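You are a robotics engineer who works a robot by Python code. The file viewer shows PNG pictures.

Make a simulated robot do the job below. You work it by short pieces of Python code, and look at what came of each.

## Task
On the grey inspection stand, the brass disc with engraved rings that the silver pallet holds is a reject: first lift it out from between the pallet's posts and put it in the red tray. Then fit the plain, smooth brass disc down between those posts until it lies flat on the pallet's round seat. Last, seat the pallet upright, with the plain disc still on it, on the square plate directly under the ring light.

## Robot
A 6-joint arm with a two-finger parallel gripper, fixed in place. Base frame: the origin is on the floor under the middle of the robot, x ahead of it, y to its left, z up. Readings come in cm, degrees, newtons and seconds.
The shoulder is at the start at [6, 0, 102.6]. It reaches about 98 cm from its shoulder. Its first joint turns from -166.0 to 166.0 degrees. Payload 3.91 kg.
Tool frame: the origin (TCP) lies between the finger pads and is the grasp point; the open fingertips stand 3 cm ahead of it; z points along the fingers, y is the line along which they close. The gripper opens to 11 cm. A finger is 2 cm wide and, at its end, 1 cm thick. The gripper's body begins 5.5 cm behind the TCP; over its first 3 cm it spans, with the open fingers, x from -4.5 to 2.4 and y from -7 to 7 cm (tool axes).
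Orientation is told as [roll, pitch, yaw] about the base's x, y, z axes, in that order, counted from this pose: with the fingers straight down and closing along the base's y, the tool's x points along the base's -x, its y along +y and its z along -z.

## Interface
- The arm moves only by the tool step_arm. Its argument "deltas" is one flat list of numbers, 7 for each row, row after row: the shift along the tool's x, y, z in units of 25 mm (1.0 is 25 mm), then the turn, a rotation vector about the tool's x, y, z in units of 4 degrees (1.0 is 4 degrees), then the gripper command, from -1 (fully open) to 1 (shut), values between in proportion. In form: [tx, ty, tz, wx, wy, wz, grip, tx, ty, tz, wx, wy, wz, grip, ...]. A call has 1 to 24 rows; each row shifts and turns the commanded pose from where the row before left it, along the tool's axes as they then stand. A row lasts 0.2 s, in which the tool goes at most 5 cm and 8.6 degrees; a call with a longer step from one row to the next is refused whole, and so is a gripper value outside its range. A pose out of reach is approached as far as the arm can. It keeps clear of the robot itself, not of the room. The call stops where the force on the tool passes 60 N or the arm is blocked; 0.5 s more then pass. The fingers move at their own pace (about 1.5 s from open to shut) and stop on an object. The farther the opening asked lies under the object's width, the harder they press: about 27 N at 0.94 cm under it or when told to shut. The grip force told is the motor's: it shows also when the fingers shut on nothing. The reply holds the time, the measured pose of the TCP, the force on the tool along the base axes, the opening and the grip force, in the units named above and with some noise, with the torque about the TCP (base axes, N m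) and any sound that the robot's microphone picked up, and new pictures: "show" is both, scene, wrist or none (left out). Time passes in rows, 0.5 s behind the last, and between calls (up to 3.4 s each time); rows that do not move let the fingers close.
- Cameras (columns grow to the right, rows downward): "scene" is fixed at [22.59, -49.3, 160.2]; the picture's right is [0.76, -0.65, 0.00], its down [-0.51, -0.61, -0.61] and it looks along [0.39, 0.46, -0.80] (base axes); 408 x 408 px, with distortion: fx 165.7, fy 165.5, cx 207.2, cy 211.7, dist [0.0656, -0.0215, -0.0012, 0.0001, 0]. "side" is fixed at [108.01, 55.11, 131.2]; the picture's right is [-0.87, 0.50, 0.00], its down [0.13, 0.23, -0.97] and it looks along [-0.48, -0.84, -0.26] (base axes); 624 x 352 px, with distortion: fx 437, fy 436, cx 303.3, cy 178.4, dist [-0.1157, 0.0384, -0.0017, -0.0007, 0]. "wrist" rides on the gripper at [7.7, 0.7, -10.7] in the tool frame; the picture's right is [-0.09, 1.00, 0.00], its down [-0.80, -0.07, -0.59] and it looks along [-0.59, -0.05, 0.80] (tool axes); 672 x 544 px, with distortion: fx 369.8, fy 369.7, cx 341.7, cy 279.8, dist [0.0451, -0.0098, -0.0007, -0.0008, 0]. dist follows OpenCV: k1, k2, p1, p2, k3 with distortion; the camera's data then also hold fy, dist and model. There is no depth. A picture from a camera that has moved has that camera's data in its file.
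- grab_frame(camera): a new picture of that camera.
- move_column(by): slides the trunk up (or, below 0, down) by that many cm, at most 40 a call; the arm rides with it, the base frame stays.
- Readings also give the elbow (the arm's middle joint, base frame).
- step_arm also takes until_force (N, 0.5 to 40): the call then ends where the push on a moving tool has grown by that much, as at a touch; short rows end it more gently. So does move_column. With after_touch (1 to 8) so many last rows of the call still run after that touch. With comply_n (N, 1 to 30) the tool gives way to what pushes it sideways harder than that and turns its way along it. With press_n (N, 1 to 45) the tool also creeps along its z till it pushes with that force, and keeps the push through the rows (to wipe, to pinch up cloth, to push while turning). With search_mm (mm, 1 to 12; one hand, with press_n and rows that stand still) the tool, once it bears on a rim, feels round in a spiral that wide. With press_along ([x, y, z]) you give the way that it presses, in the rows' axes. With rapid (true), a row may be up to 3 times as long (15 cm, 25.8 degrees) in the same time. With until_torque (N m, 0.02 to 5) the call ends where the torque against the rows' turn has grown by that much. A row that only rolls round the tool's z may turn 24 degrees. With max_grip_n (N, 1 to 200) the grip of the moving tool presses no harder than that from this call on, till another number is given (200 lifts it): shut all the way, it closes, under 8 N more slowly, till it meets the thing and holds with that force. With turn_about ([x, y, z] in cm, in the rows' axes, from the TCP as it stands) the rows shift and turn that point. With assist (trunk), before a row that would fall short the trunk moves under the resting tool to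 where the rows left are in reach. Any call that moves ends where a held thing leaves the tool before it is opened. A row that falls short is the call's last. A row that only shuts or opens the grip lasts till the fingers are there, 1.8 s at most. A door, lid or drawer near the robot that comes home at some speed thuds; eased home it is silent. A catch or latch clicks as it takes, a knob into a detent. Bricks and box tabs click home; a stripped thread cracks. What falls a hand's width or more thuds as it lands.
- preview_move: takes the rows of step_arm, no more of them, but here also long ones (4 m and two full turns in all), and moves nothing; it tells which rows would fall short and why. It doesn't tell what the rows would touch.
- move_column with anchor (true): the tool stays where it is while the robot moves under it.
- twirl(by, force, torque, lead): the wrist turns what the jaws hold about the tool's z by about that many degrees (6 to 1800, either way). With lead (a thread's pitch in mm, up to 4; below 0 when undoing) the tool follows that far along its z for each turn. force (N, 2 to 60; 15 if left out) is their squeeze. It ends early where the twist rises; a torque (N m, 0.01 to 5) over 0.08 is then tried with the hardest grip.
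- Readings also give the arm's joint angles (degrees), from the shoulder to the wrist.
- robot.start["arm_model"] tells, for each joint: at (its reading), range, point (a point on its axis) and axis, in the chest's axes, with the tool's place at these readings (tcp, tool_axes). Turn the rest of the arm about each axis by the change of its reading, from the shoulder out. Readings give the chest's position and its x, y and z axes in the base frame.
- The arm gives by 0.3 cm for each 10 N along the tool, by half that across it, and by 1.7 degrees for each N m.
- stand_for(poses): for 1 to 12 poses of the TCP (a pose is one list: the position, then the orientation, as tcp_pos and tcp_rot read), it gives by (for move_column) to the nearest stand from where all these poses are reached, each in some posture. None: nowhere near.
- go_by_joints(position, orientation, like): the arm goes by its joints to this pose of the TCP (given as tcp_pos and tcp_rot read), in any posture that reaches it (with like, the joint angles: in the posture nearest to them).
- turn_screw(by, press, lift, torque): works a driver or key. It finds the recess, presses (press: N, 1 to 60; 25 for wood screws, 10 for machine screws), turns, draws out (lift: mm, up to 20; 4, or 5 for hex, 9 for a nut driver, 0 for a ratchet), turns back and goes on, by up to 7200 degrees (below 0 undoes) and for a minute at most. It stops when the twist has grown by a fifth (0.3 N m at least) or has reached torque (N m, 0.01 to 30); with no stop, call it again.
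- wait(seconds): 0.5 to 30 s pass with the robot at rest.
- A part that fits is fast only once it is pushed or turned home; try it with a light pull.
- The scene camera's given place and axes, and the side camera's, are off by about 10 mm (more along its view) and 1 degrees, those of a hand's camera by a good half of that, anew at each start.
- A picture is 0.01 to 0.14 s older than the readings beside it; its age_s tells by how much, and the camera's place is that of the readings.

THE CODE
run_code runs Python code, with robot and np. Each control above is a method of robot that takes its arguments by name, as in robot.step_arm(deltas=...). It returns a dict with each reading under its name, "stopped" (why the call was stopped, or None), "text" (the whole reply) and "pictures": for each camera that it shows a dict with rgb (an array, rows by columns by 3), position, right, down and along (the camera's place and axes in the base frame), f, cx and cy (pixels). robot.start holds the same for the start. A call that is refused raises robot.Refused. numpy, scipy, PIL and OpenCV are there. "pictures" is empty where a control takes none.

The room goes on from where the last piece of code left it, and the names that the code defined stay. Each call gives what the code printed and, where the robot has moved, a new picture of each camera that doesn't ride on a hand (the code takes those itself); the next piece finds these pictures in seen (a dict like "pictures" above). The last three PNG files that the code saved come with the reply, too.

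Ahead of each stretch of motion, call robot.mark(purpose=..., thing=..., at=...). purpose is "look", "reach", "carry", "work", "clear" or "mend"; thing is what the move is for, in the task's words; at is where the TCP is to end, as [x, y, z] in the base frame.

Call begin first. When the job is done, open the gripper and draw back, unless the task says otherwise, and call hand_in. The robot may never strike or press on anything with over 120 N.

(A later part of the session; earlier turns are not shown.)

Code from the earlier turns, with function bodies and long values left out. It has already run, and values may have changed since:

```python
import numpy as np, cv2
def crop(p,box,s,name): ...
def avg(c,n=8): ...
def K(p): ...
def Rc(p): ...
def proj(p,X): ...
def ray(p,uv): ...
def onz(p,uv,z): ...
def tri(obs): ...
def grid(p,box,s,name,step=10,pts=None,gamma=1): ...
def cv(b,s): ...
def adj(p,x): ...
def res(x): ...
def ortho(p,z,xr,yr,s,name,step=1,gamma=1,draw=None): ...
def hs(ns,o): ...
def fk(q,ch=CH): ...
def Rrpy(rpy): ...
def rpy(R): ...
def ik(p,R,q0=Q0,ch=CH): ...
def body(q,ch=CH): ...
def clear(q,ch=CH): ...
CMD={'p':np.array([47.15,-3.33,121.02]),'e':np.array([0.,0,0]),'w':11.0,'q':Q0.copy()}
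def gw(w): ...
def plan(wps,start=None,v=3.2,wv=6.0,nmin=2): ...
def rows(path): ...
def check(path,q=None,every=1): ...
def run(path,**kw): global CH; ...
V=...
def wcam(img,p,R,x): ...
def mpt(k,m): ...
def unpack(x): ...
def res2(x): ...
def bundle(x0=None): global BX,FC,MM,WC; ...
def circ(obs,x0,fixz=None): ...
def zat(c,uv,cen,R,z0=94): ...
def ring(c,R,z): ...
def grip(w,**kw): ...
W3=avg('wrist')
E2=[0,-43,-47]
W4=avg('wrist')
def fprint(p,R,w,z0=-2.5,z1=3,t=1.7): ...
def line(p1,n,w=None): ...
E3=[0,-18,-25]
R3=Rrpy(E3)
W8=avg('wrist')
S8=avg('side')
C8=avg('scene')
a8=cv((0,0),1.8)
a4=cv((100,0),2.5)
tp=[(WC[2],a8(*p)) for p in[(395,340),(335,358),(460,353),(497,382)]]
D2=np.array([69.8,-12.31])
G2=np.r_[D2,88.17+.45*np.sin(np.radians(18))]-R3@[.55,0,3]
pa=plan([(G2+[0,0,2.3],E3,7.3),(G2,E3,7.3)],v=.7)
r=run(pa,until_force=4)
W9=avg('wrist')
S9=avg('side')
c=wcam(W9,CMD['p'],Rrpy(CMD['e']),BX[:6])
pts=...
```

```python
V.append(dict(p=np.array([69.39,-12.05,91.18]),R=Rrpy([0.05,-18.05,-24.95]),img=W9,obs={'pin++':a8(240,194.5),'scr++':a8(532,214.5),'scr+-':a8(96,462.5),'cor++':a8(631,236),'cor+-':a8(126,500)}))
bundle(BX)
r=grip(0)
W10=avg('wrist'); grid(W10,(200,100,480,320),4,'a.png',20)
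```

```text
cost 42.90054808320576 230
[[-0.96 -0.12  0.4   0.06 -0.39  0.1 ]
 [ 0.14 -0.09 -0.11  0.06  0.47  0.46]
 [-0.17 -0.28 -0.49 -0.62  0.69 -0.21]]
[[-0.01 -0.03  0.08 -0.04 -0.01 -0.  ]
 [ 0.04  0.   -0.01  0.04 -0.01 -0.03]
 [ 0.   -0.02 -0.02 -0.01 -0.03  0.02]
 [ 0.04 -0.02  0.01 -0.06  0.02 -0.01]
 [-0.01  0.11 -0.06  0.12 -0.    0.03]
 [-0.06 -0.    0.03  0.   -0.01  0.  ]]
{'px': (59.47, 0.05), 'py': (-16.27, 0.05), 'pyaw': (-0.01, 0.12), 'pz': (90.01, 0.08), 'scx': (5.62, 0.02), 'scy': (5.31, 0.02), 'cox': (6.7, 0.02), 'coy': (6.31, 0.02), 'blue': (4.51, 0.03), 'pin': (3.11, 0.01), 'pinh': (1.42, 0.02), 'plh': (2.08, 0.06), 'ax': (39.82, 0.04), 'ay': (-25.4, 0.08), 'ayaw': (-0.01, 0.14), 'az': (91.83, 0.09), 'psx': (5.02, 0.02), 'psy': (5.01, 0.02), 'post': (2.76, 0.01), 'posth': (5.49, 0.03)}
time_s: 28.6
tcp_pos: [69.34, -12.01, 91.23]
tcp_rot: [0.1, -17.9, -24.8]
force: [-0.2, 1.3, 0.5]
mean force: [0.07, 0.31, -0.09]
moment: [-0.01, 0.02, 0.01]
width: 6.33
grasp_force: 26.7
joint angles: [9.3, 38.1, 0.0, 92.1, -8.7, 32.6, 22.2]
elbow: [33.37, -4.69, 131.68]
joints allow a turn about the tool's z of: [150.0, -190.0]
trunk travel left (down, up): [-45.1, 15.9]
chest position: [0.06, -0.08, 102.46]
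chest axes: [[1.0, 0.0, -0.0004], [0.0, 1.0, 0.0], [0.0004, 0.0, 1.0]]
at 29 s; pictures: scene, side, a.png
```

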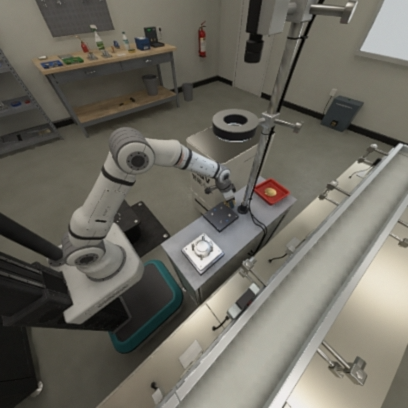

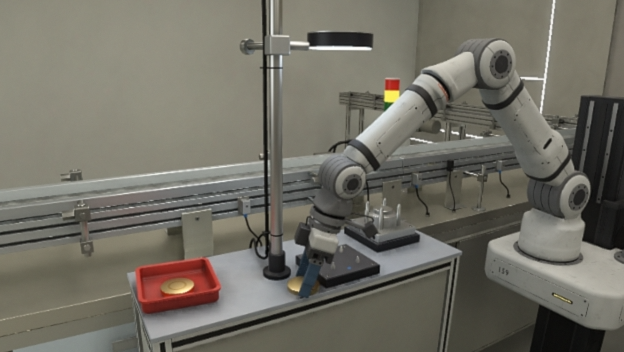

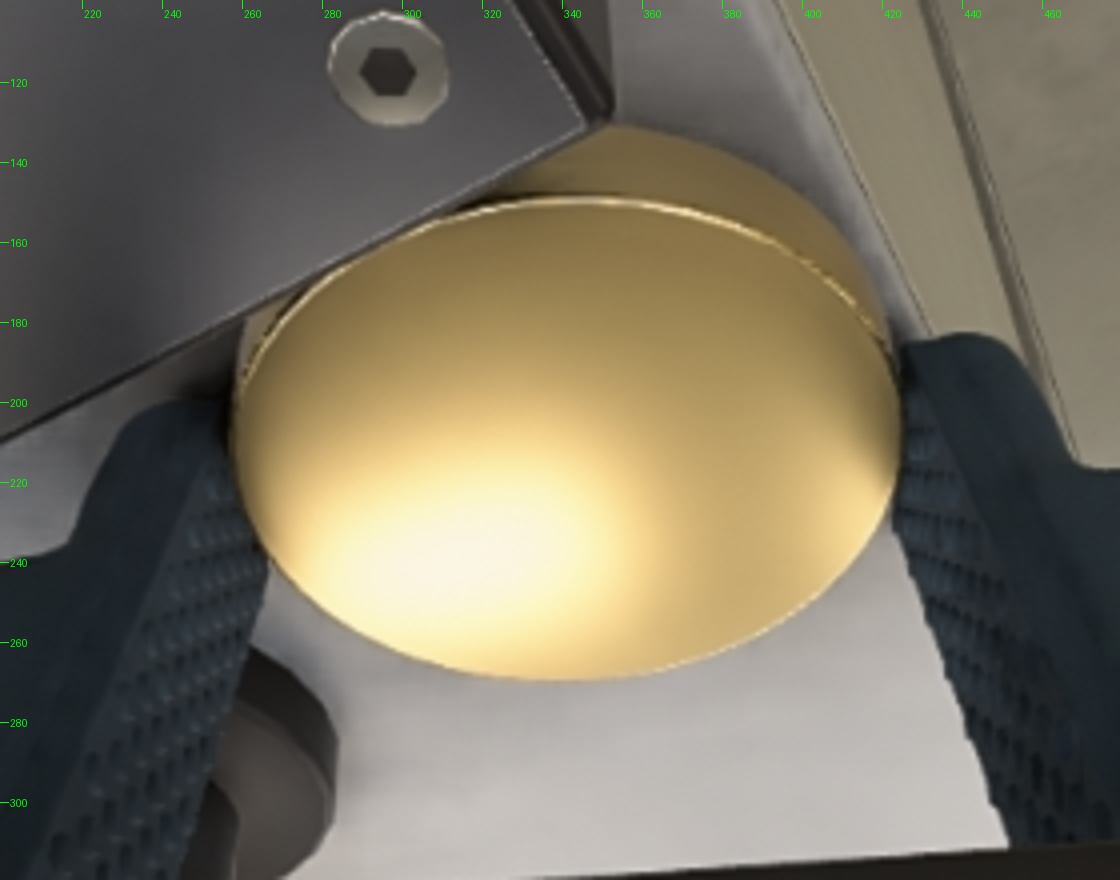

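```python
a10=cv((200,100),4)
c=WC[-1]; Pg=np.array([69.33,-12.05,91.21]); Rg=Rrpy([0.05,-18.05,-24.95])
tp=[(c,a10(*p)) for p in[(580,196),(700,210),(810,262),(880,340),(902,420),(880,520),(800,610),(690,664),(570,681),(440,667),(320,612),(250,530),(229,440),(270,330)]]
dd,e=circ(tp,[69.9,-12.4,3.15],fixz=MM['pz']-1.03); print(dd,e)
DT=Rg.T@(np.r_[dd[:2],MM['pz']-2]-Pg); print('disc bottom centre in tool',DT)
CMD['p']=np.array([69.36,-12.06,91.24])
AC=np.array([MM['ax'],MM['ay']])
E4=[0,-18,0]; R4=Rrpy(E4); G3=np.r_[AC,95.82]-R4@DT
robot.mark(purpose='carry',thing='plain, smooth brass disc',at=[float(x) for x in G3])
pa=plan([(CMD['p']+[0,.1,3.2],E3,0),([66,-12.5,98.3],[0,-18,-22],0),([56,-17,102],[0,-18,-13],0),([44,-23.5,103],[0,-18,-3],0),(G3+[0,0,2.7],E4,0)],v=2.3); check(pa)
print(robot.preview_move(deltas=[float(x) for x in rows(pa).ravel()])['text'])
```

```text
[ 69.84 -12.3    3.14] [-0.01  0.02  0.02  0.   -0.02 -0.01  0.    0.02 -0.02 -0.    0.02 -0.
 -0.   -0.01]
disc bottom centre in tool [ 0.45 -0.01  3.22]
0 [ 69.4 -12.1  91.2   0.  -18.  -25.    0. ] [ 9. 38.  0. 92. -9. 33. 23.] 0.0 {'pole': (1.6, 'grip'), 'ring': (7.0, 'elb'), 'table': (7.7, 'grip')}
1 [ 69.4 -12.   91.8   0.  -18.  -25.    0. ] [ 9. 38.  0. 92. -9. 34. 22.] 0.0 {'pole': (1.7, 'grip'), 'ring': (7.0, 'elb'), 'table': (8.3, 'grip')}
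2 [ 69.4 -12.   93.2   0.  -18.  -25.    0. ] [ 9. 37.  0. 91. -8. 35. 22.] 0.0 {'pole': (1.7, 'grip'), 'ring': (7.1, 'elb'), 'table': (9.7, 'grip')}
3 [ 69.2 -12.   95.1   0.  -18.  -24.9   0. ] [ 9. 35.  0. 91. -8. 37. 21.] 0.0 {'pole': (1.8, 'grip'), 'ring': (6.5, 'fore'), 'table': (11.5, 'grip')}
4 [ 68.  -12.2  96.8   0.  -18.  -23.8   0. ] [10. 32.  0. 93. -7. 38. 19.] 0.0 {'pole': (2.8, 'grip'), 'ring': (6.0, 'fore'), 'table': (13.3, 'grip')}
5 [ 66.2 -12.5  98.2   0.  -18.  -22.2   0. ] [10. 29.  0. 96. -6. 38. 16.] 0.0 {'pole': (4.2, 'grip'), 'ring': (5.7, 'fore'), 'table': (14.6, 'grip')}
6 [ 64.6 -12.9  99.1   0.  -18.  -20.8   0. ] [11. 27.  0. 98. -5. 38. 13.] 0.0 {'pole': (5.3, 'grip'), 'ring': (5.5, 'fore'), 'table': (15.6, 'grip')}
7 [ 62.9 -13.6 100.    0.  -18.  -19.2   0. ] [ 13.  24.   0. 101.  -3.  37.   9.] 0.0 {'pole': (6.5, 'grip'), 'ring': (5.4, 'fore'), 'table': (16.4, 'grip')}
8 [ 61.1 -14.4 100.7   0.  -18.  -17.5   0. ] [ 14.  21.   0. 104.  -2.  37.   4.] 0.0 {'pole': (8.0, 'grip'), 'ring': (5.5, 'fore'), 'table': (17.2, 'grip')}
9 [ 59.2 -15.4 101.3   0.  -18.  -15.8   0. ] [ 16.  19.   0. 106.   0.  37.  -0.] 0.0 {'pole': (9.4, 'grip'), 'ring': (5.6, 'fore'), 'table': (17.8, 'grip')}
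10 [ 57.3 -16.3 101.8   0.  -18.  -14.2   0. ] [ 18.  17.   0. 109.   2.  37.  -5.] 0.0 {'pole': (10.9, 'grip'), 'ring': (6.2, 'fore'), 'table': (18.3, 'grip')}
11 [ 55.5 -17.2 102.1   0.  -18.  -12.6   0. ] [ 20.  15.   0. 111.   4.  36. -10.] 0.0 {'pole': (12.5, 'grip'), 'ring': (6.3, 'wrist'), 'table': (18.6, 'grip')}
12 [ 53.7 -18.2 102.3   0.  -18.  -11.    0. ] [ 22.  13.   0. 113.   6.  36. -15.] 0.0 {'pole': (14.1, 'grip'), 'ring': (6.7, 'wrist'), 'table': (18.8, 'grip')}
13 [ 51.9 -19.2 102.5   0.  -18.   -9.4   0. ] [ 25.  11.   0. 115.   8.  36. -21.] 0.0 {'pole': (15.7, 'grip'), 'ring': (7.5, 'wrist'), 'table': (19.0, 'grip')}
14 [ 50.1 -20.3 102.7   0.  -18.   -7.8   0. ] [ 27.  10.   0. 117.  10.  37. -26.] 0.0 {'pole': (17.4, 'grip'), 'ring': (8.5, 'wrist'), 'table': (19.2, 'grip')}
15 [ 48.3 -21.3 102.8   0.  -18.   -6.3   0. ] [ 30.   8.   0. 118.  12.  37. -32.] 0.0 {'pole': (19.2, 'grip'), 'ring': (9.8, 'wrist'), 'table': (19.3, 'grip')}
16 [ 46.5 -22.3 102.9   0.  -18.   -4.8   0. ] [ 32.   7.   0. 120.  14.  38. -37.] 0.0 {'pole': (21.0, 'grip'), 'ring': (11.2, 'wrist'), 'table': (19.4, 'grip')}
17 [ 44.6 -23.2 103.    0.  -18.   -3.5   0. ] [ 35.   6.   0. 121.  15.  38. -43.] 0.0 {'pole': (22.9, 'grip'), 'ring': (12.8, 'wrist'), 'table': (19.5, 'grip')}
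18 [ 42.8 -24.  102.9   0.  -18.   -2.2   0. ] [ 38.   5.   0. 123.  17.  39. -48.] 0.0 {'pole': (24.8, 'grip'), 'ring': (14.6, 'wrist'), 'table': (19.4, 'grip')}
19 [ 40.9 -24.8 102.3   0.  -18.   -1.    0. ] [ 41.   4.   0. 125.  19.  39. -53.] 0.0 {'pole': (26.8, 'grip'), 'ring': (16.6, 'wrist'), 'table': (18.8, 'grip')}
20 [ 39.7 -25.2 101.9   0.  -18.   -0.3   0. ] [ 43.   4.   0. 126.  20.  38. -56.] 0.0 {'pole': (28.0, 'grip'), 'ring': (17.9, 'wrist'), 'table': (18.4, 'grip')}
21 [ 39.3 -25.4 101.7   0.  -18.   -0.    0. ] [ 43.   4.   0. 127.  20.  38. -58.] 0.0 {'pole': (28.5, 'grip'), 'ring': (18.5, 'wrist'), 'table': (18.2, 'grip')}
every row is in reach
at 29 s; pictures: scene, side
```

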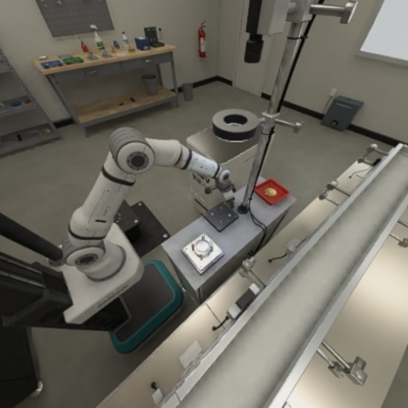

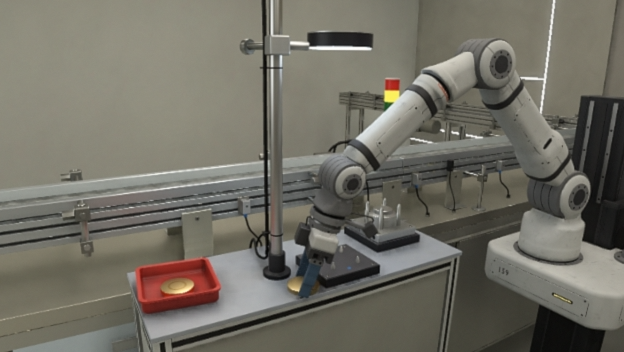

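```python
r=run(pa)
W11=avg('wrist'); S11=avg('side')
c=wcam(W11,CMD['p'],Rrpy(CMD['e']),BX[:6]); Dn=CMD['p']+R4@DT
pts=np.vstack([ring(Dn,3.14,Dn[2]+.97),[mpt(k,BX[18:38]) for k in('post++','post+-','post-+','post--','ps++','ps-+','ps+-','ps--','pin--','pin-+','scr--','scr-+')]])
grid(W11,(100,0,580,340),2.5,'a.png',20,pts=proj(c,pts)); grid(S11,(330,150,450,260),8,'b.png')
```

```text
time_s: 34.0
tcp_pos: [39.19, -25.33, 101.56]
tcp_rot: [0.1, -17.9, -0.1]
force: [-0.8, 0.5, -2.7]
moment: [0.0, -0.01, -0.03]
width: 6.33
grasp_force: 26.5
joint angles: [43.2, 3.7, 0.0, 126.7, 20.1, 38.1, -57.8]
elbow: [10.7, -4.71, 142.22]
joints allow a turn about the tool's z of: [230.0, -110.0]
trunk travel left (down, up): [-45.1, 15.9]
chest position: [0.05, -0.09, 102.46]
chest axes: [[1.0, 0.0, -0.0002], [0.0, 1.0, 0.0001], [0.0002, -0.0001, 1.0]]
cmd [ 39.26 -25.38 101.72] [  0. -18.  -0.] stopped None
at 34 s; pictures: scene, side, a.png, b.png
```

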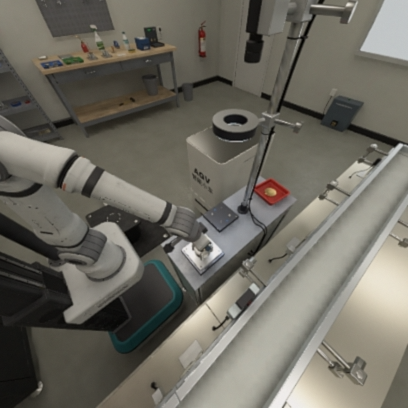

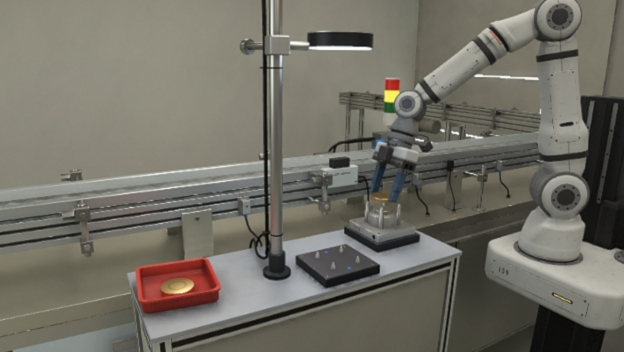

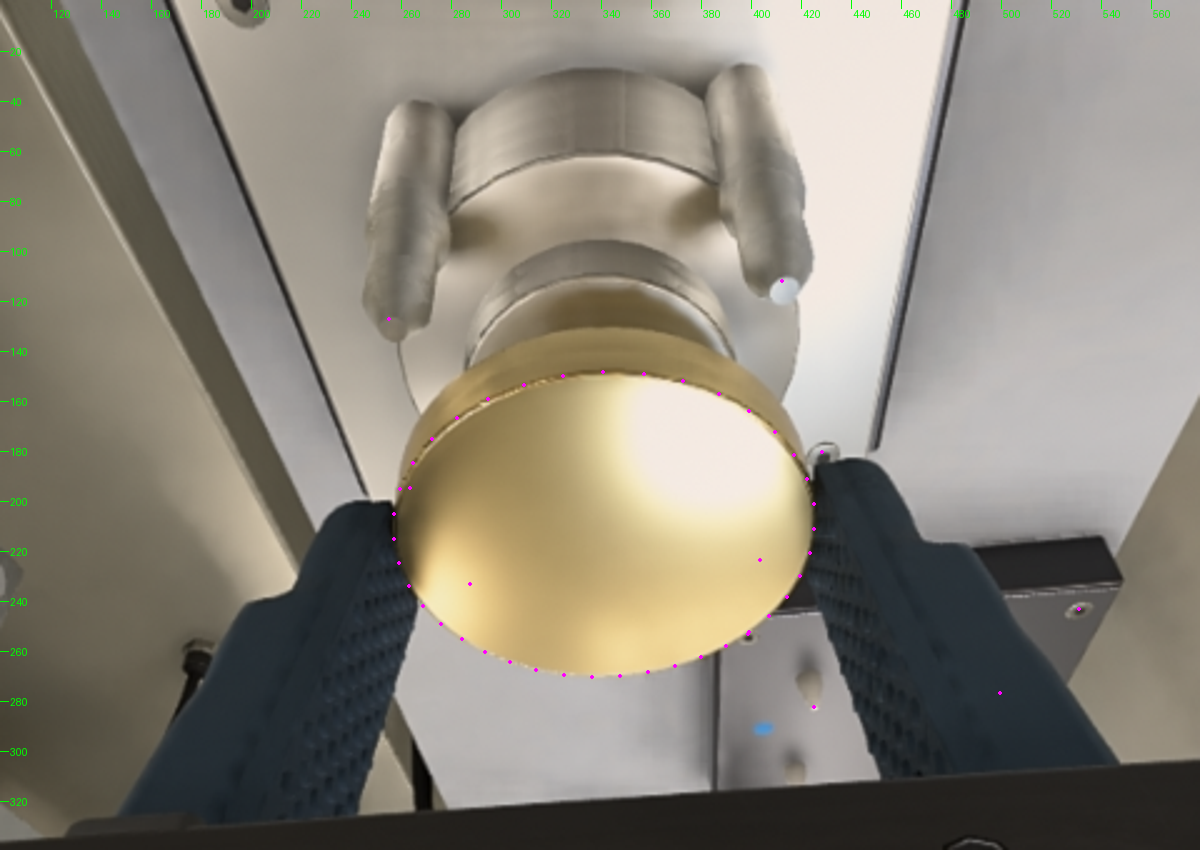

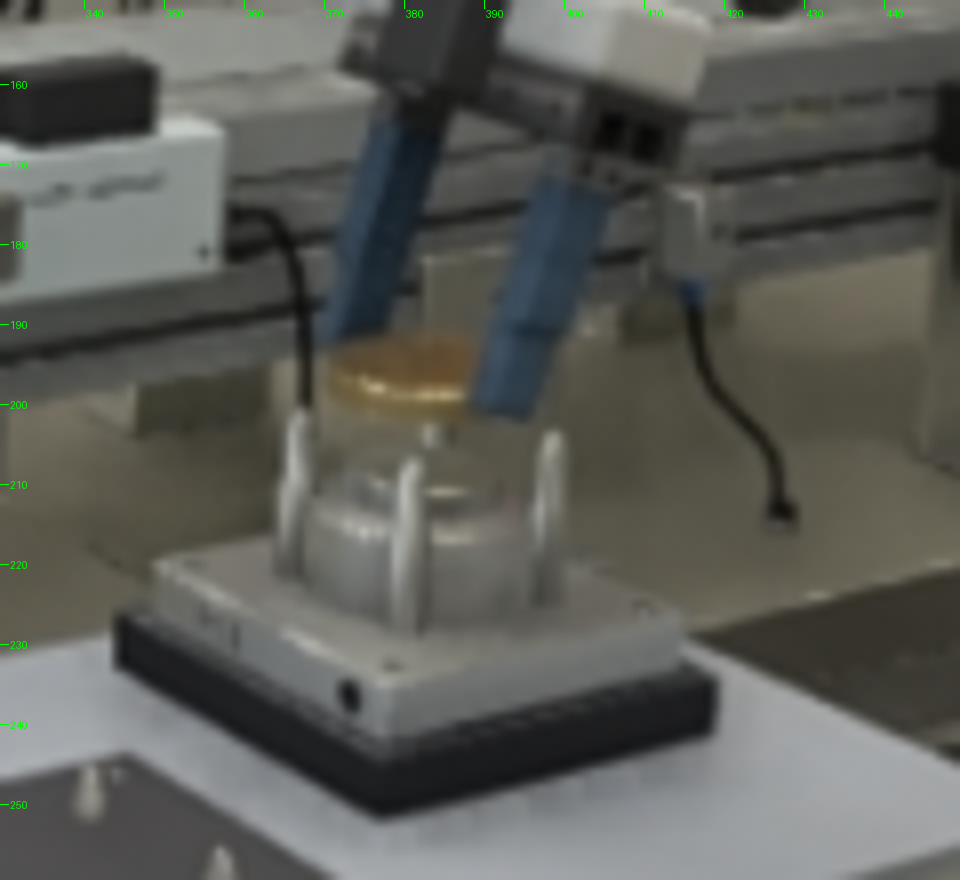

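```python
V.append(dict(p=np.array([39.22,-25.35,101.62]),R=Rrpy([0.05,-17.95,-0.05]),img=W11,obs={'post--':a4(392,328),'post-+':a4(784,290),'ps++':a4(824,457),'scr-+':a4(1079,610.5),'scr--':a4(748,636),'pin--':a4(814,708),'blue-':a4(764,728),'cor-+':a4(1123,579),'bot-+':a4(1103,535)}))
bundle(BX)
d=BX[38:].reshape(-1,6)[-1]; CMD['p']=V[-1]['p']+d[:3]; print(CMD['p'])
AC=np.array([MM['ax'],MM['ay']]); G3=np.r_[AC,95.82]-R4@DT; print(G3)
assert np.linalg.norm((G3-CMD['p'])[:2])<.35
p1=line(G3+[0,0,1.7],2); 
zs=np.r_[1.35,1.0,.7,.45,.25,.1,-.05,-.2,-.35,-.5]
pa=np.vstack([p1,[np.r_[G3+[0,0,z],E4,0] for z in zs]])
r=run(pa,until_force=4)
W12=avg('wrist'); S12=avg('side')
grid(W12,(100,0,580,340),2.5,'a.png',20); grid(S12,(330,150,450,260),8,'b.png')
```

```text
cost 50.28170078836762 254
[[-0.95 -0.12  0.41  0.06 -0.43  0.12]
 [ 0.35 -0.07 -0.27  0.01  0.59  0.39]
 [-0.14 -0.12 -0.54 -0.66  0.72 -0.31]]
[[-0.02 -0.03  0.05 -0.04  0.01  0.01]
 [ 0.05  0.01 -0.03  0.06  0.02 -0.02]
 [ 0.   -0.02 -0.04  0.   -0.04  0.03]
 [ 0.04 -0.01  0.03 -0.05  0.03 -0.01]
 [-0.01  0.11 -0.03  0.14  0.    0.03]
 [-0.05 -0.    0.02  0.01 -0.02  0.02]
 [-0.   -0.01  0.01  0.02 -0.05 -0.07]]
{'px': (59.47, 0.04), 'py': (-16.27, 0.04), 'pyaw': (-0.01, 0.11), 'pz': (89.99, 0.06), 'scx': (5.62, 0.02), 'scy': (5.31, 0.01), 'cox': (6.7, 0.02), 'coy': (6.31, 0.02), 'blue': (4.5, 0.02), 'pin': (3.11, 0.01), 'pinh': (1.41, 0.02), 'plh': (2.09, 0.04), 'ax': (39.83, 0.04), 'ay': (-25.34, 0.05), 'ayaw': (-0.03, 0.12), 'az': (91.9, 0.06), 'psx': (5.01, 0.02), 'psy': (5.0, 0.02), 'post': (2.75, 0.01), 'posth': (5.46, 0.03)}
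[ 39.22 -25.36 101.63]
[ 39.26 -25.33  99.02]
time_s: 36.5
tcp_pos: [39.26, -25.28, 99.28]
tcp_rot: [0.1, -17.9, -0.1]
force: [-0.1, 0.0, -2.4]
moment: [-0.02, -0.04, -0.01]
width: 6.33
grasp_force: 26.6
joint angles: [43.2, 6.0, 0.0, 128.5, 22.1, 34.3, -60.2]
elbow: [11.84, -5.0, 141.93]
joints allow a turn about the tool's z of: [230.0, -110.0]
trunk travel left (down, up): [-45.1, 15.9]
chest position: [0.04, -0.09, 102.46]
chest axes: [[1.0, 0.0, -0.0001], [0.0, 1.0, 0.0001], [0.0001, -0.0001, 1.0]]
stopped in row 10: the force on the tool changed by as much as was asked; the commanded pose now lies on the row's line, as far along as the tool got
cmd [ 39.26 -25.33  98.52] [  0. -18.   0.] stopped stopped in row 10: the force on the tool changed by as much as was asked; the commanded pose now lies on the row's line, as far along as the tool got
at 37 s; pictures: scene, side, a.png, b.png
```

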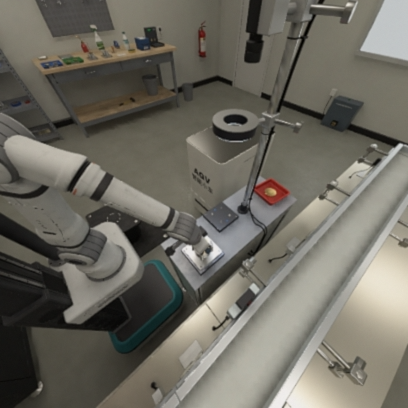

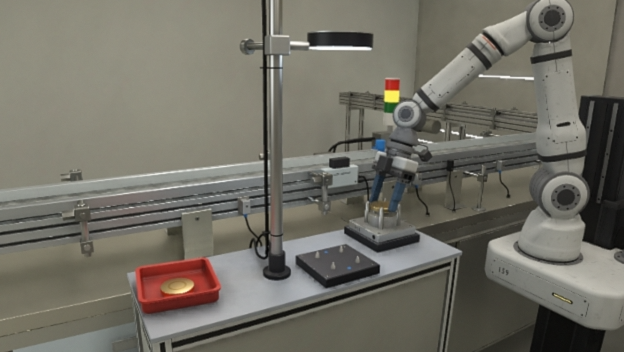

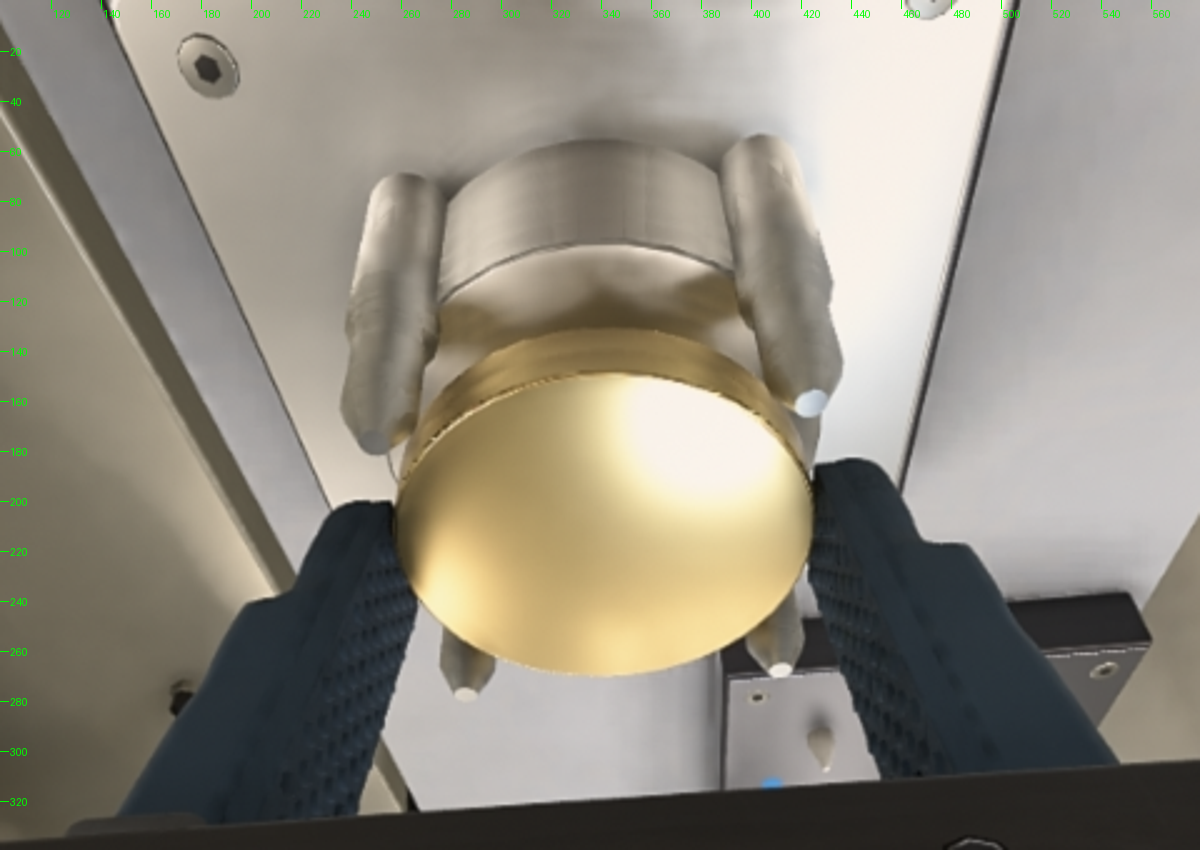

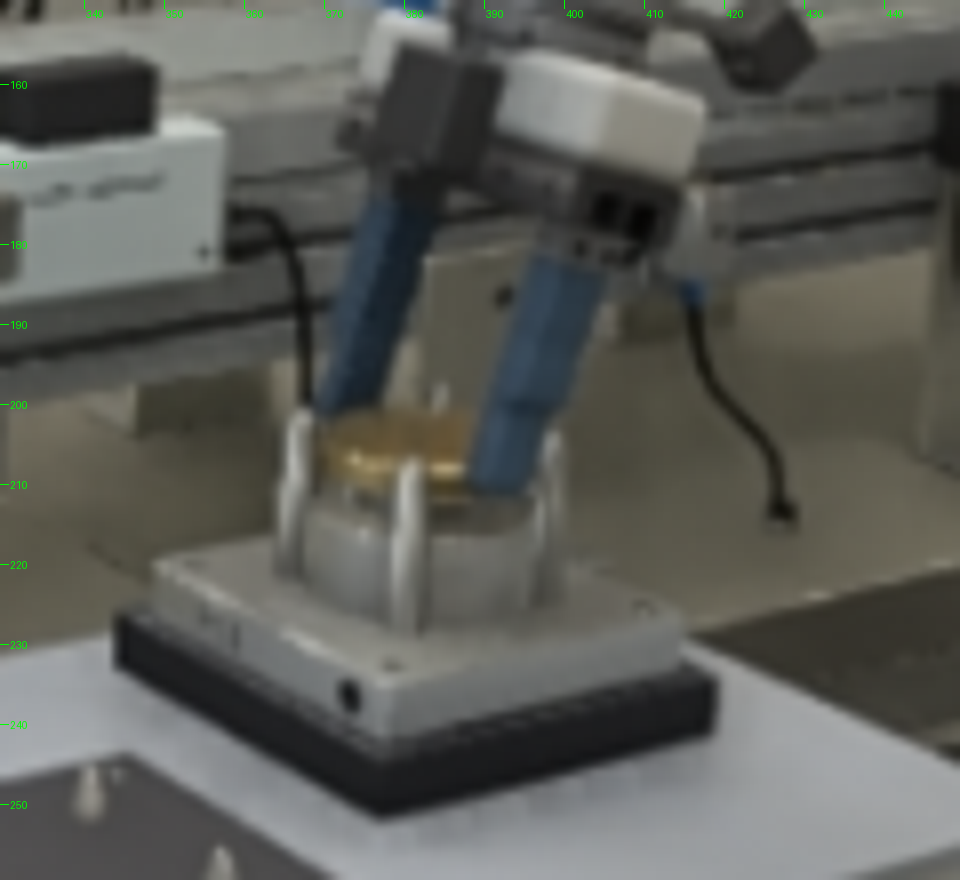

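```python
V.append(dict(p=np.array([39.26,-25.3,99.24]),R=Rrpy([0.05,-17.95,-0.08]),img=W12,obs={'post--':a4(375,442),'post-+':a4(811,403),'post+-':a4(465,694),'post++':a4(780,670),'ps--':a4(208,68),'scr-+':a4(1105,670.5),'scr--':a4(757.5,697),'cor-+':a4(1152,638),'bot-+':a4(1129,592)}))
bundle(BX)
d=BX[38:].reshape(-1,6)[-1]; Pn=V[-1]['p']+d[:3]; print('tcp',Pn,'disc bottom',Pn+R4@DT)
AC=np.array([MM['ax'],MM['ay']])
tp=[(WC[3],a4(*p)) for p in[(580,168),(490,196),(433,275),(470,338),(575,365),(690,332),(737,255),(690,190)]]+[(WC[6],a4(*p)) for p in [(600,275),(520,300),(470,360),(690,297),(735,352)]]
print('seat',circ(tp,[39.8,-25.3,2.4,95.8]))
```

```text
cost 59.144929687702515 278
[[-0.95 -0.12  0.4   0.06 -0.43  0.14]
 [ 0.3  -0.11 -0.28  0.01  0.59  0.39]
 [-0.13 -0.11 -0.58 -0.64  0.72 -0.31]]
[[-0.01 -0.02  0.04 -0.03  0.01  0.03]
 [ 0.06  0.01 -0.04  0.05  0.02 -0.01]
 [-0.   -0.01 -0.03 -0.   -0.03  0.05]
 [ 0.04 -0.01  0.03 -0.08  0.03 -0.03]
 [-0.    0.11 -0.02  0.14  0.    0.02]
 [-0.06  0.    0.03  0.01 -0.02  0.03]
 [ 0.02  0.01  0.01  0.03 -0.05 -0.07]
 [-0.05 -0.04 -0.01  0.03  0.02 -0.05]]
{'px': (59.46, 0.04), 'py': (-16.25, 0.04), 'pyaw': (-0.01, 0.1), 'pz': (90.01, 0.06), 'scx': (5.62, 0.01), 'scy': (5.3, 0.01), 'cox': (6.7, 0.02), 'coy': (6.3, 0.01), 'blue': (4.5, 0.02), 'pin': (3.11, 0.01), 'pinh': (1.41, 0.02), 'plh': (2.08, 0.03), 'ax': (39.83, 0.04), 'ay': (-25.32, 0.04), 'ayaw': (-0.06, 0.11), 'az': (91.93, 0.05), 'psx': (5.0, 0.01), 'psy': (5.0, 0.01), 'post': (2.74, 0.01), 'posth': (5.45, 0.02)}
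tcp [ 39.21 -25.34  99.23] disc bottom [ 39.78 -25.36  96.02]
seat (array([ 39.85, -25.29,   2.38,  95.91]), array([-0.  , -0.07, -0.06,  0.01, -0.  , -0.02,  0.  ,  0.01,  0.02,
        0.01,  0.01,  0.05,  0.03]))
at 37 s; pictures: none, as the robot has not moved
```

```python
CMD['p']=Pn.copy()
robot.mark(purpose='clear',thing='plain, smooth brass disc',at=[float(x) for x in Pn])
r=grip(8.5)
W13=avg('wrist'); grid(W13,(100,0,580,340),2.5,'c.png',20,pts=proj(WC[-1],ring(AC,3.14,96.9)))
G4=np.r_[AC,95.3]
robot.mark(purpose='reach',thing='silver pallet',at=[float(x) for x in G4])
pa=plan([(G4,[0,0,0],8.5)],v=1,wv=4); check(pa,every=3)
r=run(pa)
W14=avg('wrist'); S14=avg('side')
c=wcam(W14,CMD['p'],Rrpy(CMD['e']),BX[:6])
pts=np.vstack([ring(AC,3.14,96.9),[mpt(k,BX[18:38]) for k in('post++','post+-','post-+','post--','ps++','ps-+','ps+-','ps--')]])
grid(W14,(0,0,672,400),1.8,'a.png',20,pts=proj(c,pts)); grid(S14,(330,150,450,260),8,'b.png')
```

```text
time_s: 37.3
tcp_pos: [39.27, -25.29, 99.27]
tcp_rot: [0.1, -17.9, -0.1]
force: [-0.4, 0.0, 0.1]
mean force: [-0.18, 0.28, -0.58]
moment: [0.03, 0.0, -0.02]
width: 8.52
grasp_force: 0.0
joint angles: [43.2, 6.1, 0.0, 128.4, 22.1, 34.2, -60.2]
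elbow: [11.74, -5.52, 141.9]
joints allow a turn about the tool's z of: [230.0, -110.0]
trunk travel left (down, up): [-45.1, 15.9]
chest position: [0.04, -0.08, 102.46]
chest axes: [[1.0, 0.0, -0.0001], [0.0, 1.0, 0.0], [0.0001, 0.0, 1.0]]
0 [ 39.2 -25.3  99.2   0.  -18.    0.    8.5] [ 43.   6.   0. 129.  22.  34. -60.] 0.0 {'pole': (28.6, 'grip'), 'ring': (19.8, 'wrist'), 'table': (15.7, 'grip')}
3 [ 39.4 -25.3  97.9   0.  -12.1   0.    8.5] [ 41.   9.   0. 126.  13.  37. -51.] 0.0 {'pole': (27.7, 'grip'), 'ring': (18.6, 'wrist'), 'table': (14.8, 'grip')}
6 [ 39.7 -25.3  95.9   0.   -2.8   0.    8.5] [ 38.  14.   0. 123.   3.  42. -40.] 0.0 {'pole': (25.9, 'wrist'), 'ring': (17.1, 'fore'), 'table': (13.3, 'grip')}
8 [ 39.8 -25.3  95.3   0.    0.    0.    8.5] [ 37.  15.   0. 121.  -0.  43. -37.] 0.0 {'pole': (24.9, 'wrist'), 'ring': (16.5, 'fore'), 'table': (12.8, 'grip')}
time_s: 39.2
tcp_pos: [39.99, -25.13, 95.33]
tcp_rot: [0.0, -0.1, -0.1]
force: [-0.9, 0.2, 0.5]
moment: [-0.02, 0.01, -0.03]
width: 8.52
grasp_force: 0.1
joint angles: [36.7, 15.1, 0.0, 121.5, 0.4, 43.2, -36.9]
elbow: [17.35, -8.48, 140.01]
joints allow a turn about the tool's z of: [210.0, -130.0]
trunk travel left (down, up): [-45.1, 15.9]
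chest position: [0.04, -0.08, 102.46]
chest axes: [[1.0, 0.0, -0.0001], [0.0, 1.0, 0.0], [0.0001, 0.0, 1.0]]
cmd [ 39.83 -25.32  95.3 ] [0. 0. 0.] stopped None
at 39 s; pictures: scene, side, c.png, a.png, b.png
```

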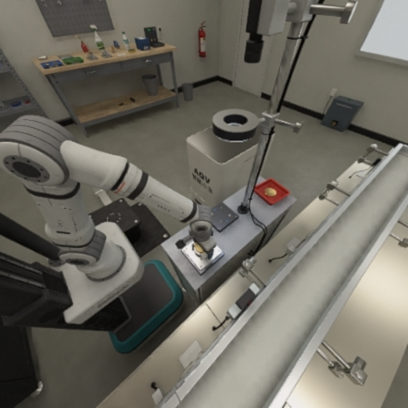

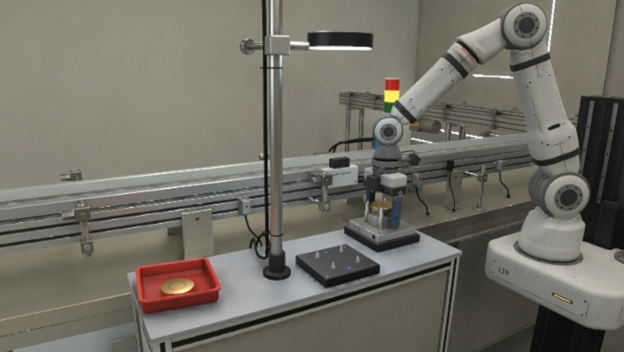

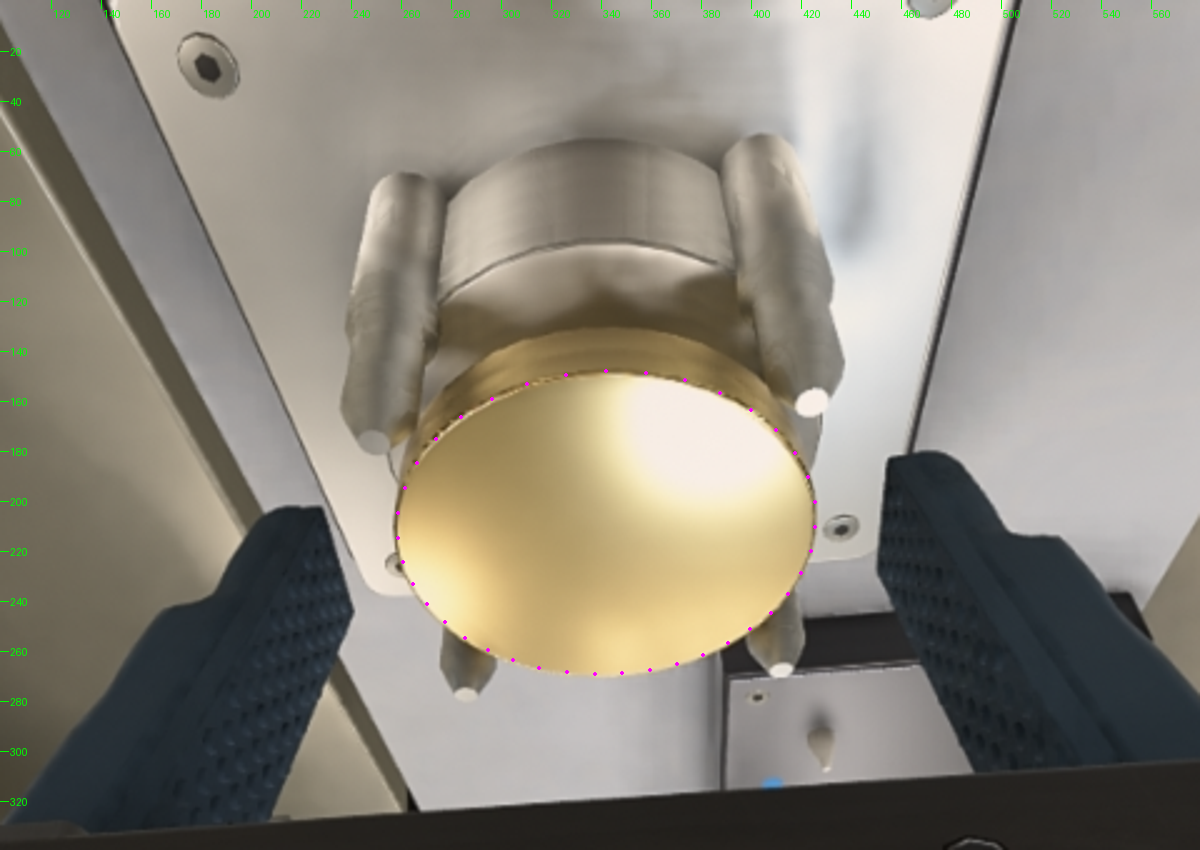

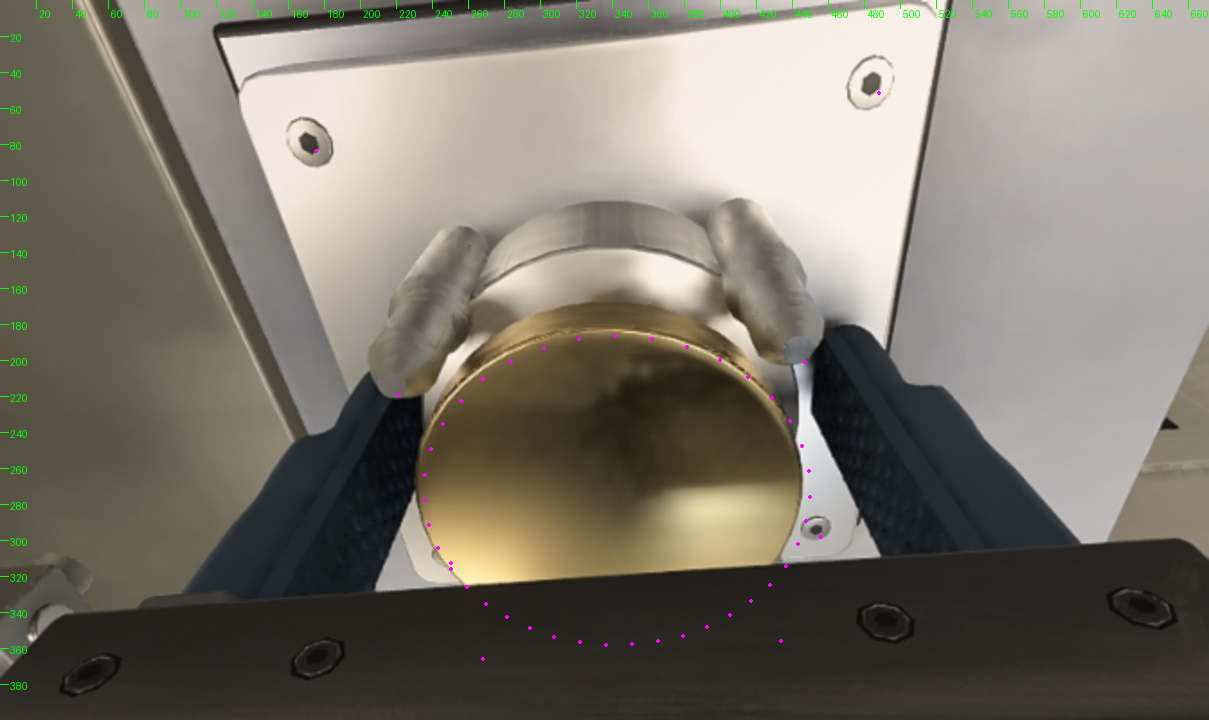

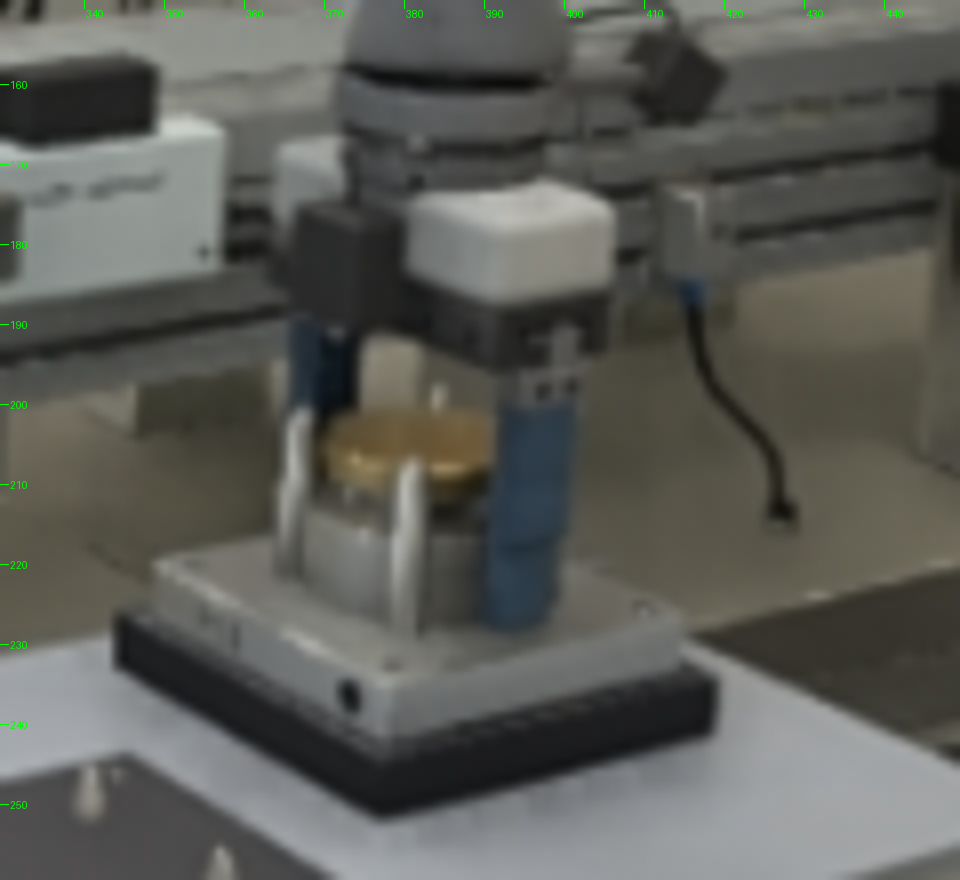

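```python
V.append(dict(p=np.array([39.97,-25.15,95.32]),R=Rrpy([0.0,-.05,-0.08]),img=W14,obs={'ps--':a8(309,143),'ps-+':a8(871,84),'ps++':a8(816,529.5),'post-+':a8(797,350)}))
bundle(BX)
d=BX[38:].reshape(-1,6)[-1]; CMD['p']=V[-1]['p']+d[:3]; print(CMD['p'])
AC=np.array([MM['ax'],MM['ay']]); G4=np.r_[AC,CMD['p'][2]]
pa=line(G4,1,w=0); pa=np.vstack([pa]+[pa[-1:]]*5)
r=run(pa,max_grip_n=200)
W15=avg('wrist')
c=wcam(W15,CMD['p'],Rrpy(CMD['e']),BX[:6])
pts=np.vstack([ring(AC,3.14,96.9),[mpt(k,BX[18:38]) for k in('post++','post+-','post-+','post--','ps++','ps-+','ps+-','ps--')]])
grid(W15,(0,0,672,400),1.8,'a.png',20,pts=proj(c,pts))
```

```text
cost 61.59229527534863 292
[[-0.93 -0.13  0.39  0.03 -0.45  0.13]
 [ 0.27 -0.13 -0.25  0.03  0.58  0.39]
 [-0.13 -0.12 -0.6  -0.62  0.72 -0.3 ]]
[[-0.01 -0.02  0.03 -0.04  0.03  0.02]
 [ 0.06  0.01 -0.05  0.06  0.03 -0.02]
 [-0.   -0.   -0.03 -0.   -0.03  0.04]
 [ 0.04 -0.01  0.03 -0.06  0.05 -0.05]
 [-0.    0.11 -0.02  0.15  0.01  0.02]
 [-0.05  0.01  0.02  0.01 -0.02  0.02]
 [ 0.02  0.02  0.    0.02 -0.03 -0.08]
 [-0.04 -0.03 -0.03  0.01  0.03 -0.06]
 [-0.   -0.05  0.07  0.12 -0.05  0.03]]
{'px': (59.45, 0.04), 'py': (-16.24, 0.04), 'pyaw': (-0.01, 0.1), 'pz': (90.02, 0.06), 'scx': (5.61, 0.01), 'scy': (5.3, 0.01), 'cox': (6.7, 0.02), 'coy': (6.3, 0.01), 'blue': (4.5, 0.02), 'pin': (3.11, 0.01), 'pinh': (1.41, 0.02), 'plh': (2.08, 0.03), 'ax': (39.83, 0.03), 'ay': (-25.31, 0.04), 'ayaw': (-0.06, 0.1), 'az': (91.92, 0.05), 'psx': (5.0, 0.01), 'psy': (4.99, 0.01), 'post': (2.75, 0.01), 'posth': (5.46, 0.02)}
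[ 39.97 -25.2   95.39]
time_s: 40.5
tcp_pos: [39.8, -25.38, 95.43]
tcp_rot: [0.2, -0.1, -0.1]
force: [0.0, 0.6, 0.4]
mean force: [-0.19, 0.17, 0.37]
moment: [0.04, 0.04, 0.0]
width: 7.16
grasp_force: 26.3
joint angles: [36.9, 15.2, 0.0, 121.4, 0.2, 43.4, -37.0]
elbow: [17.13, -8.44, 140.29]
joints allow a turn about the tool's z of: [210.0, -130.0]
trunk travel left (down, up): [-45.1, 15.9]
chest position: [0.04, -0.08, 102.46]
chest axes: [[1.0, 0.0, 0.0], [0.0, 1.0, 0.0], [0.0, 0.0, 1.0]]
cmd [ 39.83 -25.31  95.39] [0. 0. 0.] stopped None
at 41 s; pictures: scene, side, a.png
```

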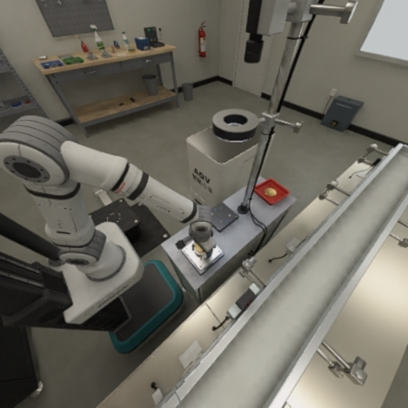

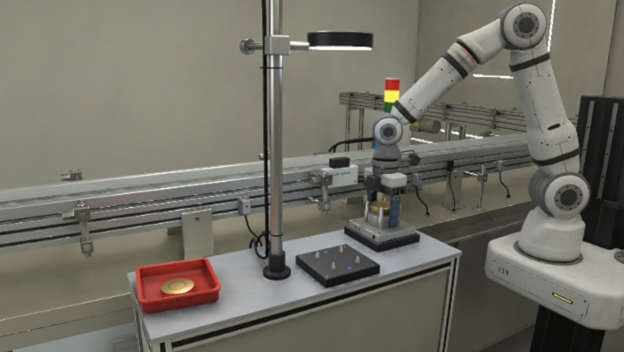

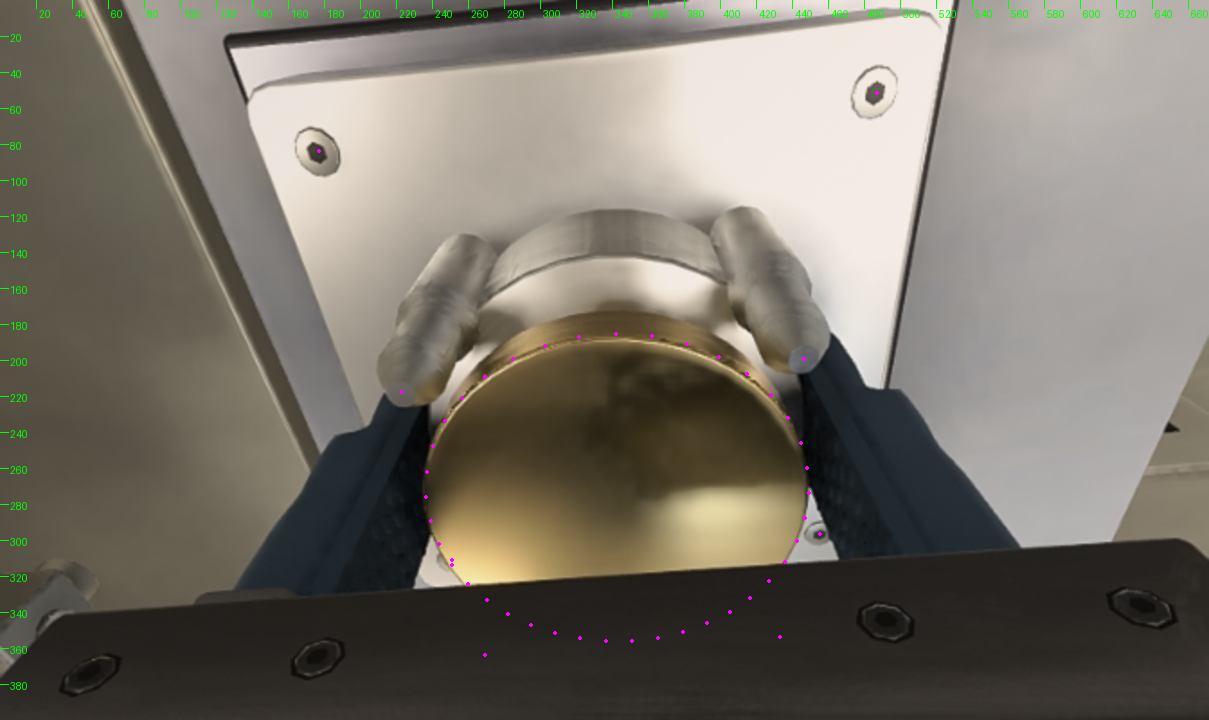

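```python
PC=np.array([MM['px'],MM['py']]); G5=np.r_[PC,G4[2]]
robot.mark(purpose='carry',thing='silver pallet',at=[float(x) for x in G5])
pa=plan([(G4+[0,0,3.0],[0,0,0],0)],v=.55)
r=run(pa)
W16=avg('wrist'); S16=avg('side')
grid(W16,(0,0,672,400),1.8,'a.png',20,pts=proj(c,pts)); grid(S16,(280,170,430,300),8,'b.png')
pa=plan([(G5+[0,0,2.8],[0,0,0],0)],v=1.7); check(pa,every=2)
```

```text
time_s: 42.6
tcp_pos: [39.92, -25.39, 98.22]
tcp_rot: [0.2, -0.1, -0.1]
force: [-0.1, 0.4, -12.8]
moment: [0.0, 0.02, -0.01]
width: 7.16
grasp_force: 27.1
joint angles: [37.0, 12.6, 0.0, 119.6, 0.3, 47.8, -37.1]
elbow: [15.86, -7.54, 140.76]
joints allow a turn about the tool's z of: [210.0, -130.0]
trunk travel left (down, up): [-45.1, 15.9]
chest position: [0.09, -0.11, 102.46]
chest axes: [[1.0, 0.0, -0.0007], [0.0, 1.0, 0.0004], [0.0007, -0.0004, 1.0]]
cmd [ 39.83 -25.31  98.39] [0. 0. 0.] stopped None
0 [ 39.8 -25.3  98.4   0.    0.    0.    0. ] [ 37.  12.   0. 120.  -0.  48. -37.] 0.0 {'pole': (24.9, 'wrist'), 'ring': (14.6, 'wrist'), 'table': (15.9, 'grip')}
2 [ 41.  -24.8  98.4   0.    0.    0.    0. ] [ 35.  13.   0. 119.  -0.  48. -35.] 0.0 {'pole': (23.6, 'wrist'), 'ring': (13.7, 'wrist'), 'table': (15.9, 'grip')}
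4 [ 43.7 -23.5  98.4   0.    0.    0.    0. ] [ 32.  15.   0. 116.  -0.  49. -32.] 0.0 {'pole': (20.8, 'wrist'), 'ring': (11.9, 'wrist'), 'table': (15.9, 'grip')}
6 [ 46.3 -22.3  98.3   0.    0.    0.    0. ] [ 29.  17.   0. 113.  -0.  50. -29.] 0.0 {'pole': (18.1, 'wrist'), 'ring': (10.3, 'fore'), 'table': (15.8, 'grip')}
8 [ 49.  -21.1  98.3   0.    0.    0.    0. ] [ 26.  19.   0. 110.  -0.  51. -26.] 0.0 {'pole': (15.3, 'wrist'), 'ring': (8.5, 'fore'), 'table': (15.8, 'grip')}
10 [ 51.6 -19.9  98.3   0.    0.    0.    0. ] [ 24.  21.   0. 106.  -0.  52. -24.] 0.0 {'pole': (12.7, 'wrist'), 'ring': (7.1, 'fore'), 'table': (15.8, 'grip')}
12 [ 54.3 -18.6  98.2   0.    0.    0.    0. ] [ 21.  24.   0. 102.  -0.  54. -21.] 0.0 {'pole': (10.1, 'wrist'), 'ring': (5.7, 'fore'), 'table': (15.7, 'grip')}
14 [ 56.9 -17.4  98.2   0.    0.    0.    0. ] [ 19.  27.   0.  98.  -0.  55. -19.] 0.0 {'pole': (7.6, 'wrist'), 'ring': (4.7, 'fore'), 'table': (15.7, 'grip')}
16 [ 59.1 -16.4  98.2   0.    0.    0.    0. ] [ 17.  29.   0.  94.  -0.  57. -17.] 0.0 {'pole': (5.8, 'wrist'), 'ring': (4.1, 'fore'), 'table': (15.7, 'grip')}
17 [ 59.4 -16.2  98.2   0.    0.    0.    0. ] [ 17.  29.   0.  94.  -0.  57. -17.] 0.0 {'pole': (5.5, 'wrist'), 'ring': (4.0, 'fore'), 'table': (15.7, 'grip')}
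at 43 s; pictures: scene, side, a.png, b.png
```

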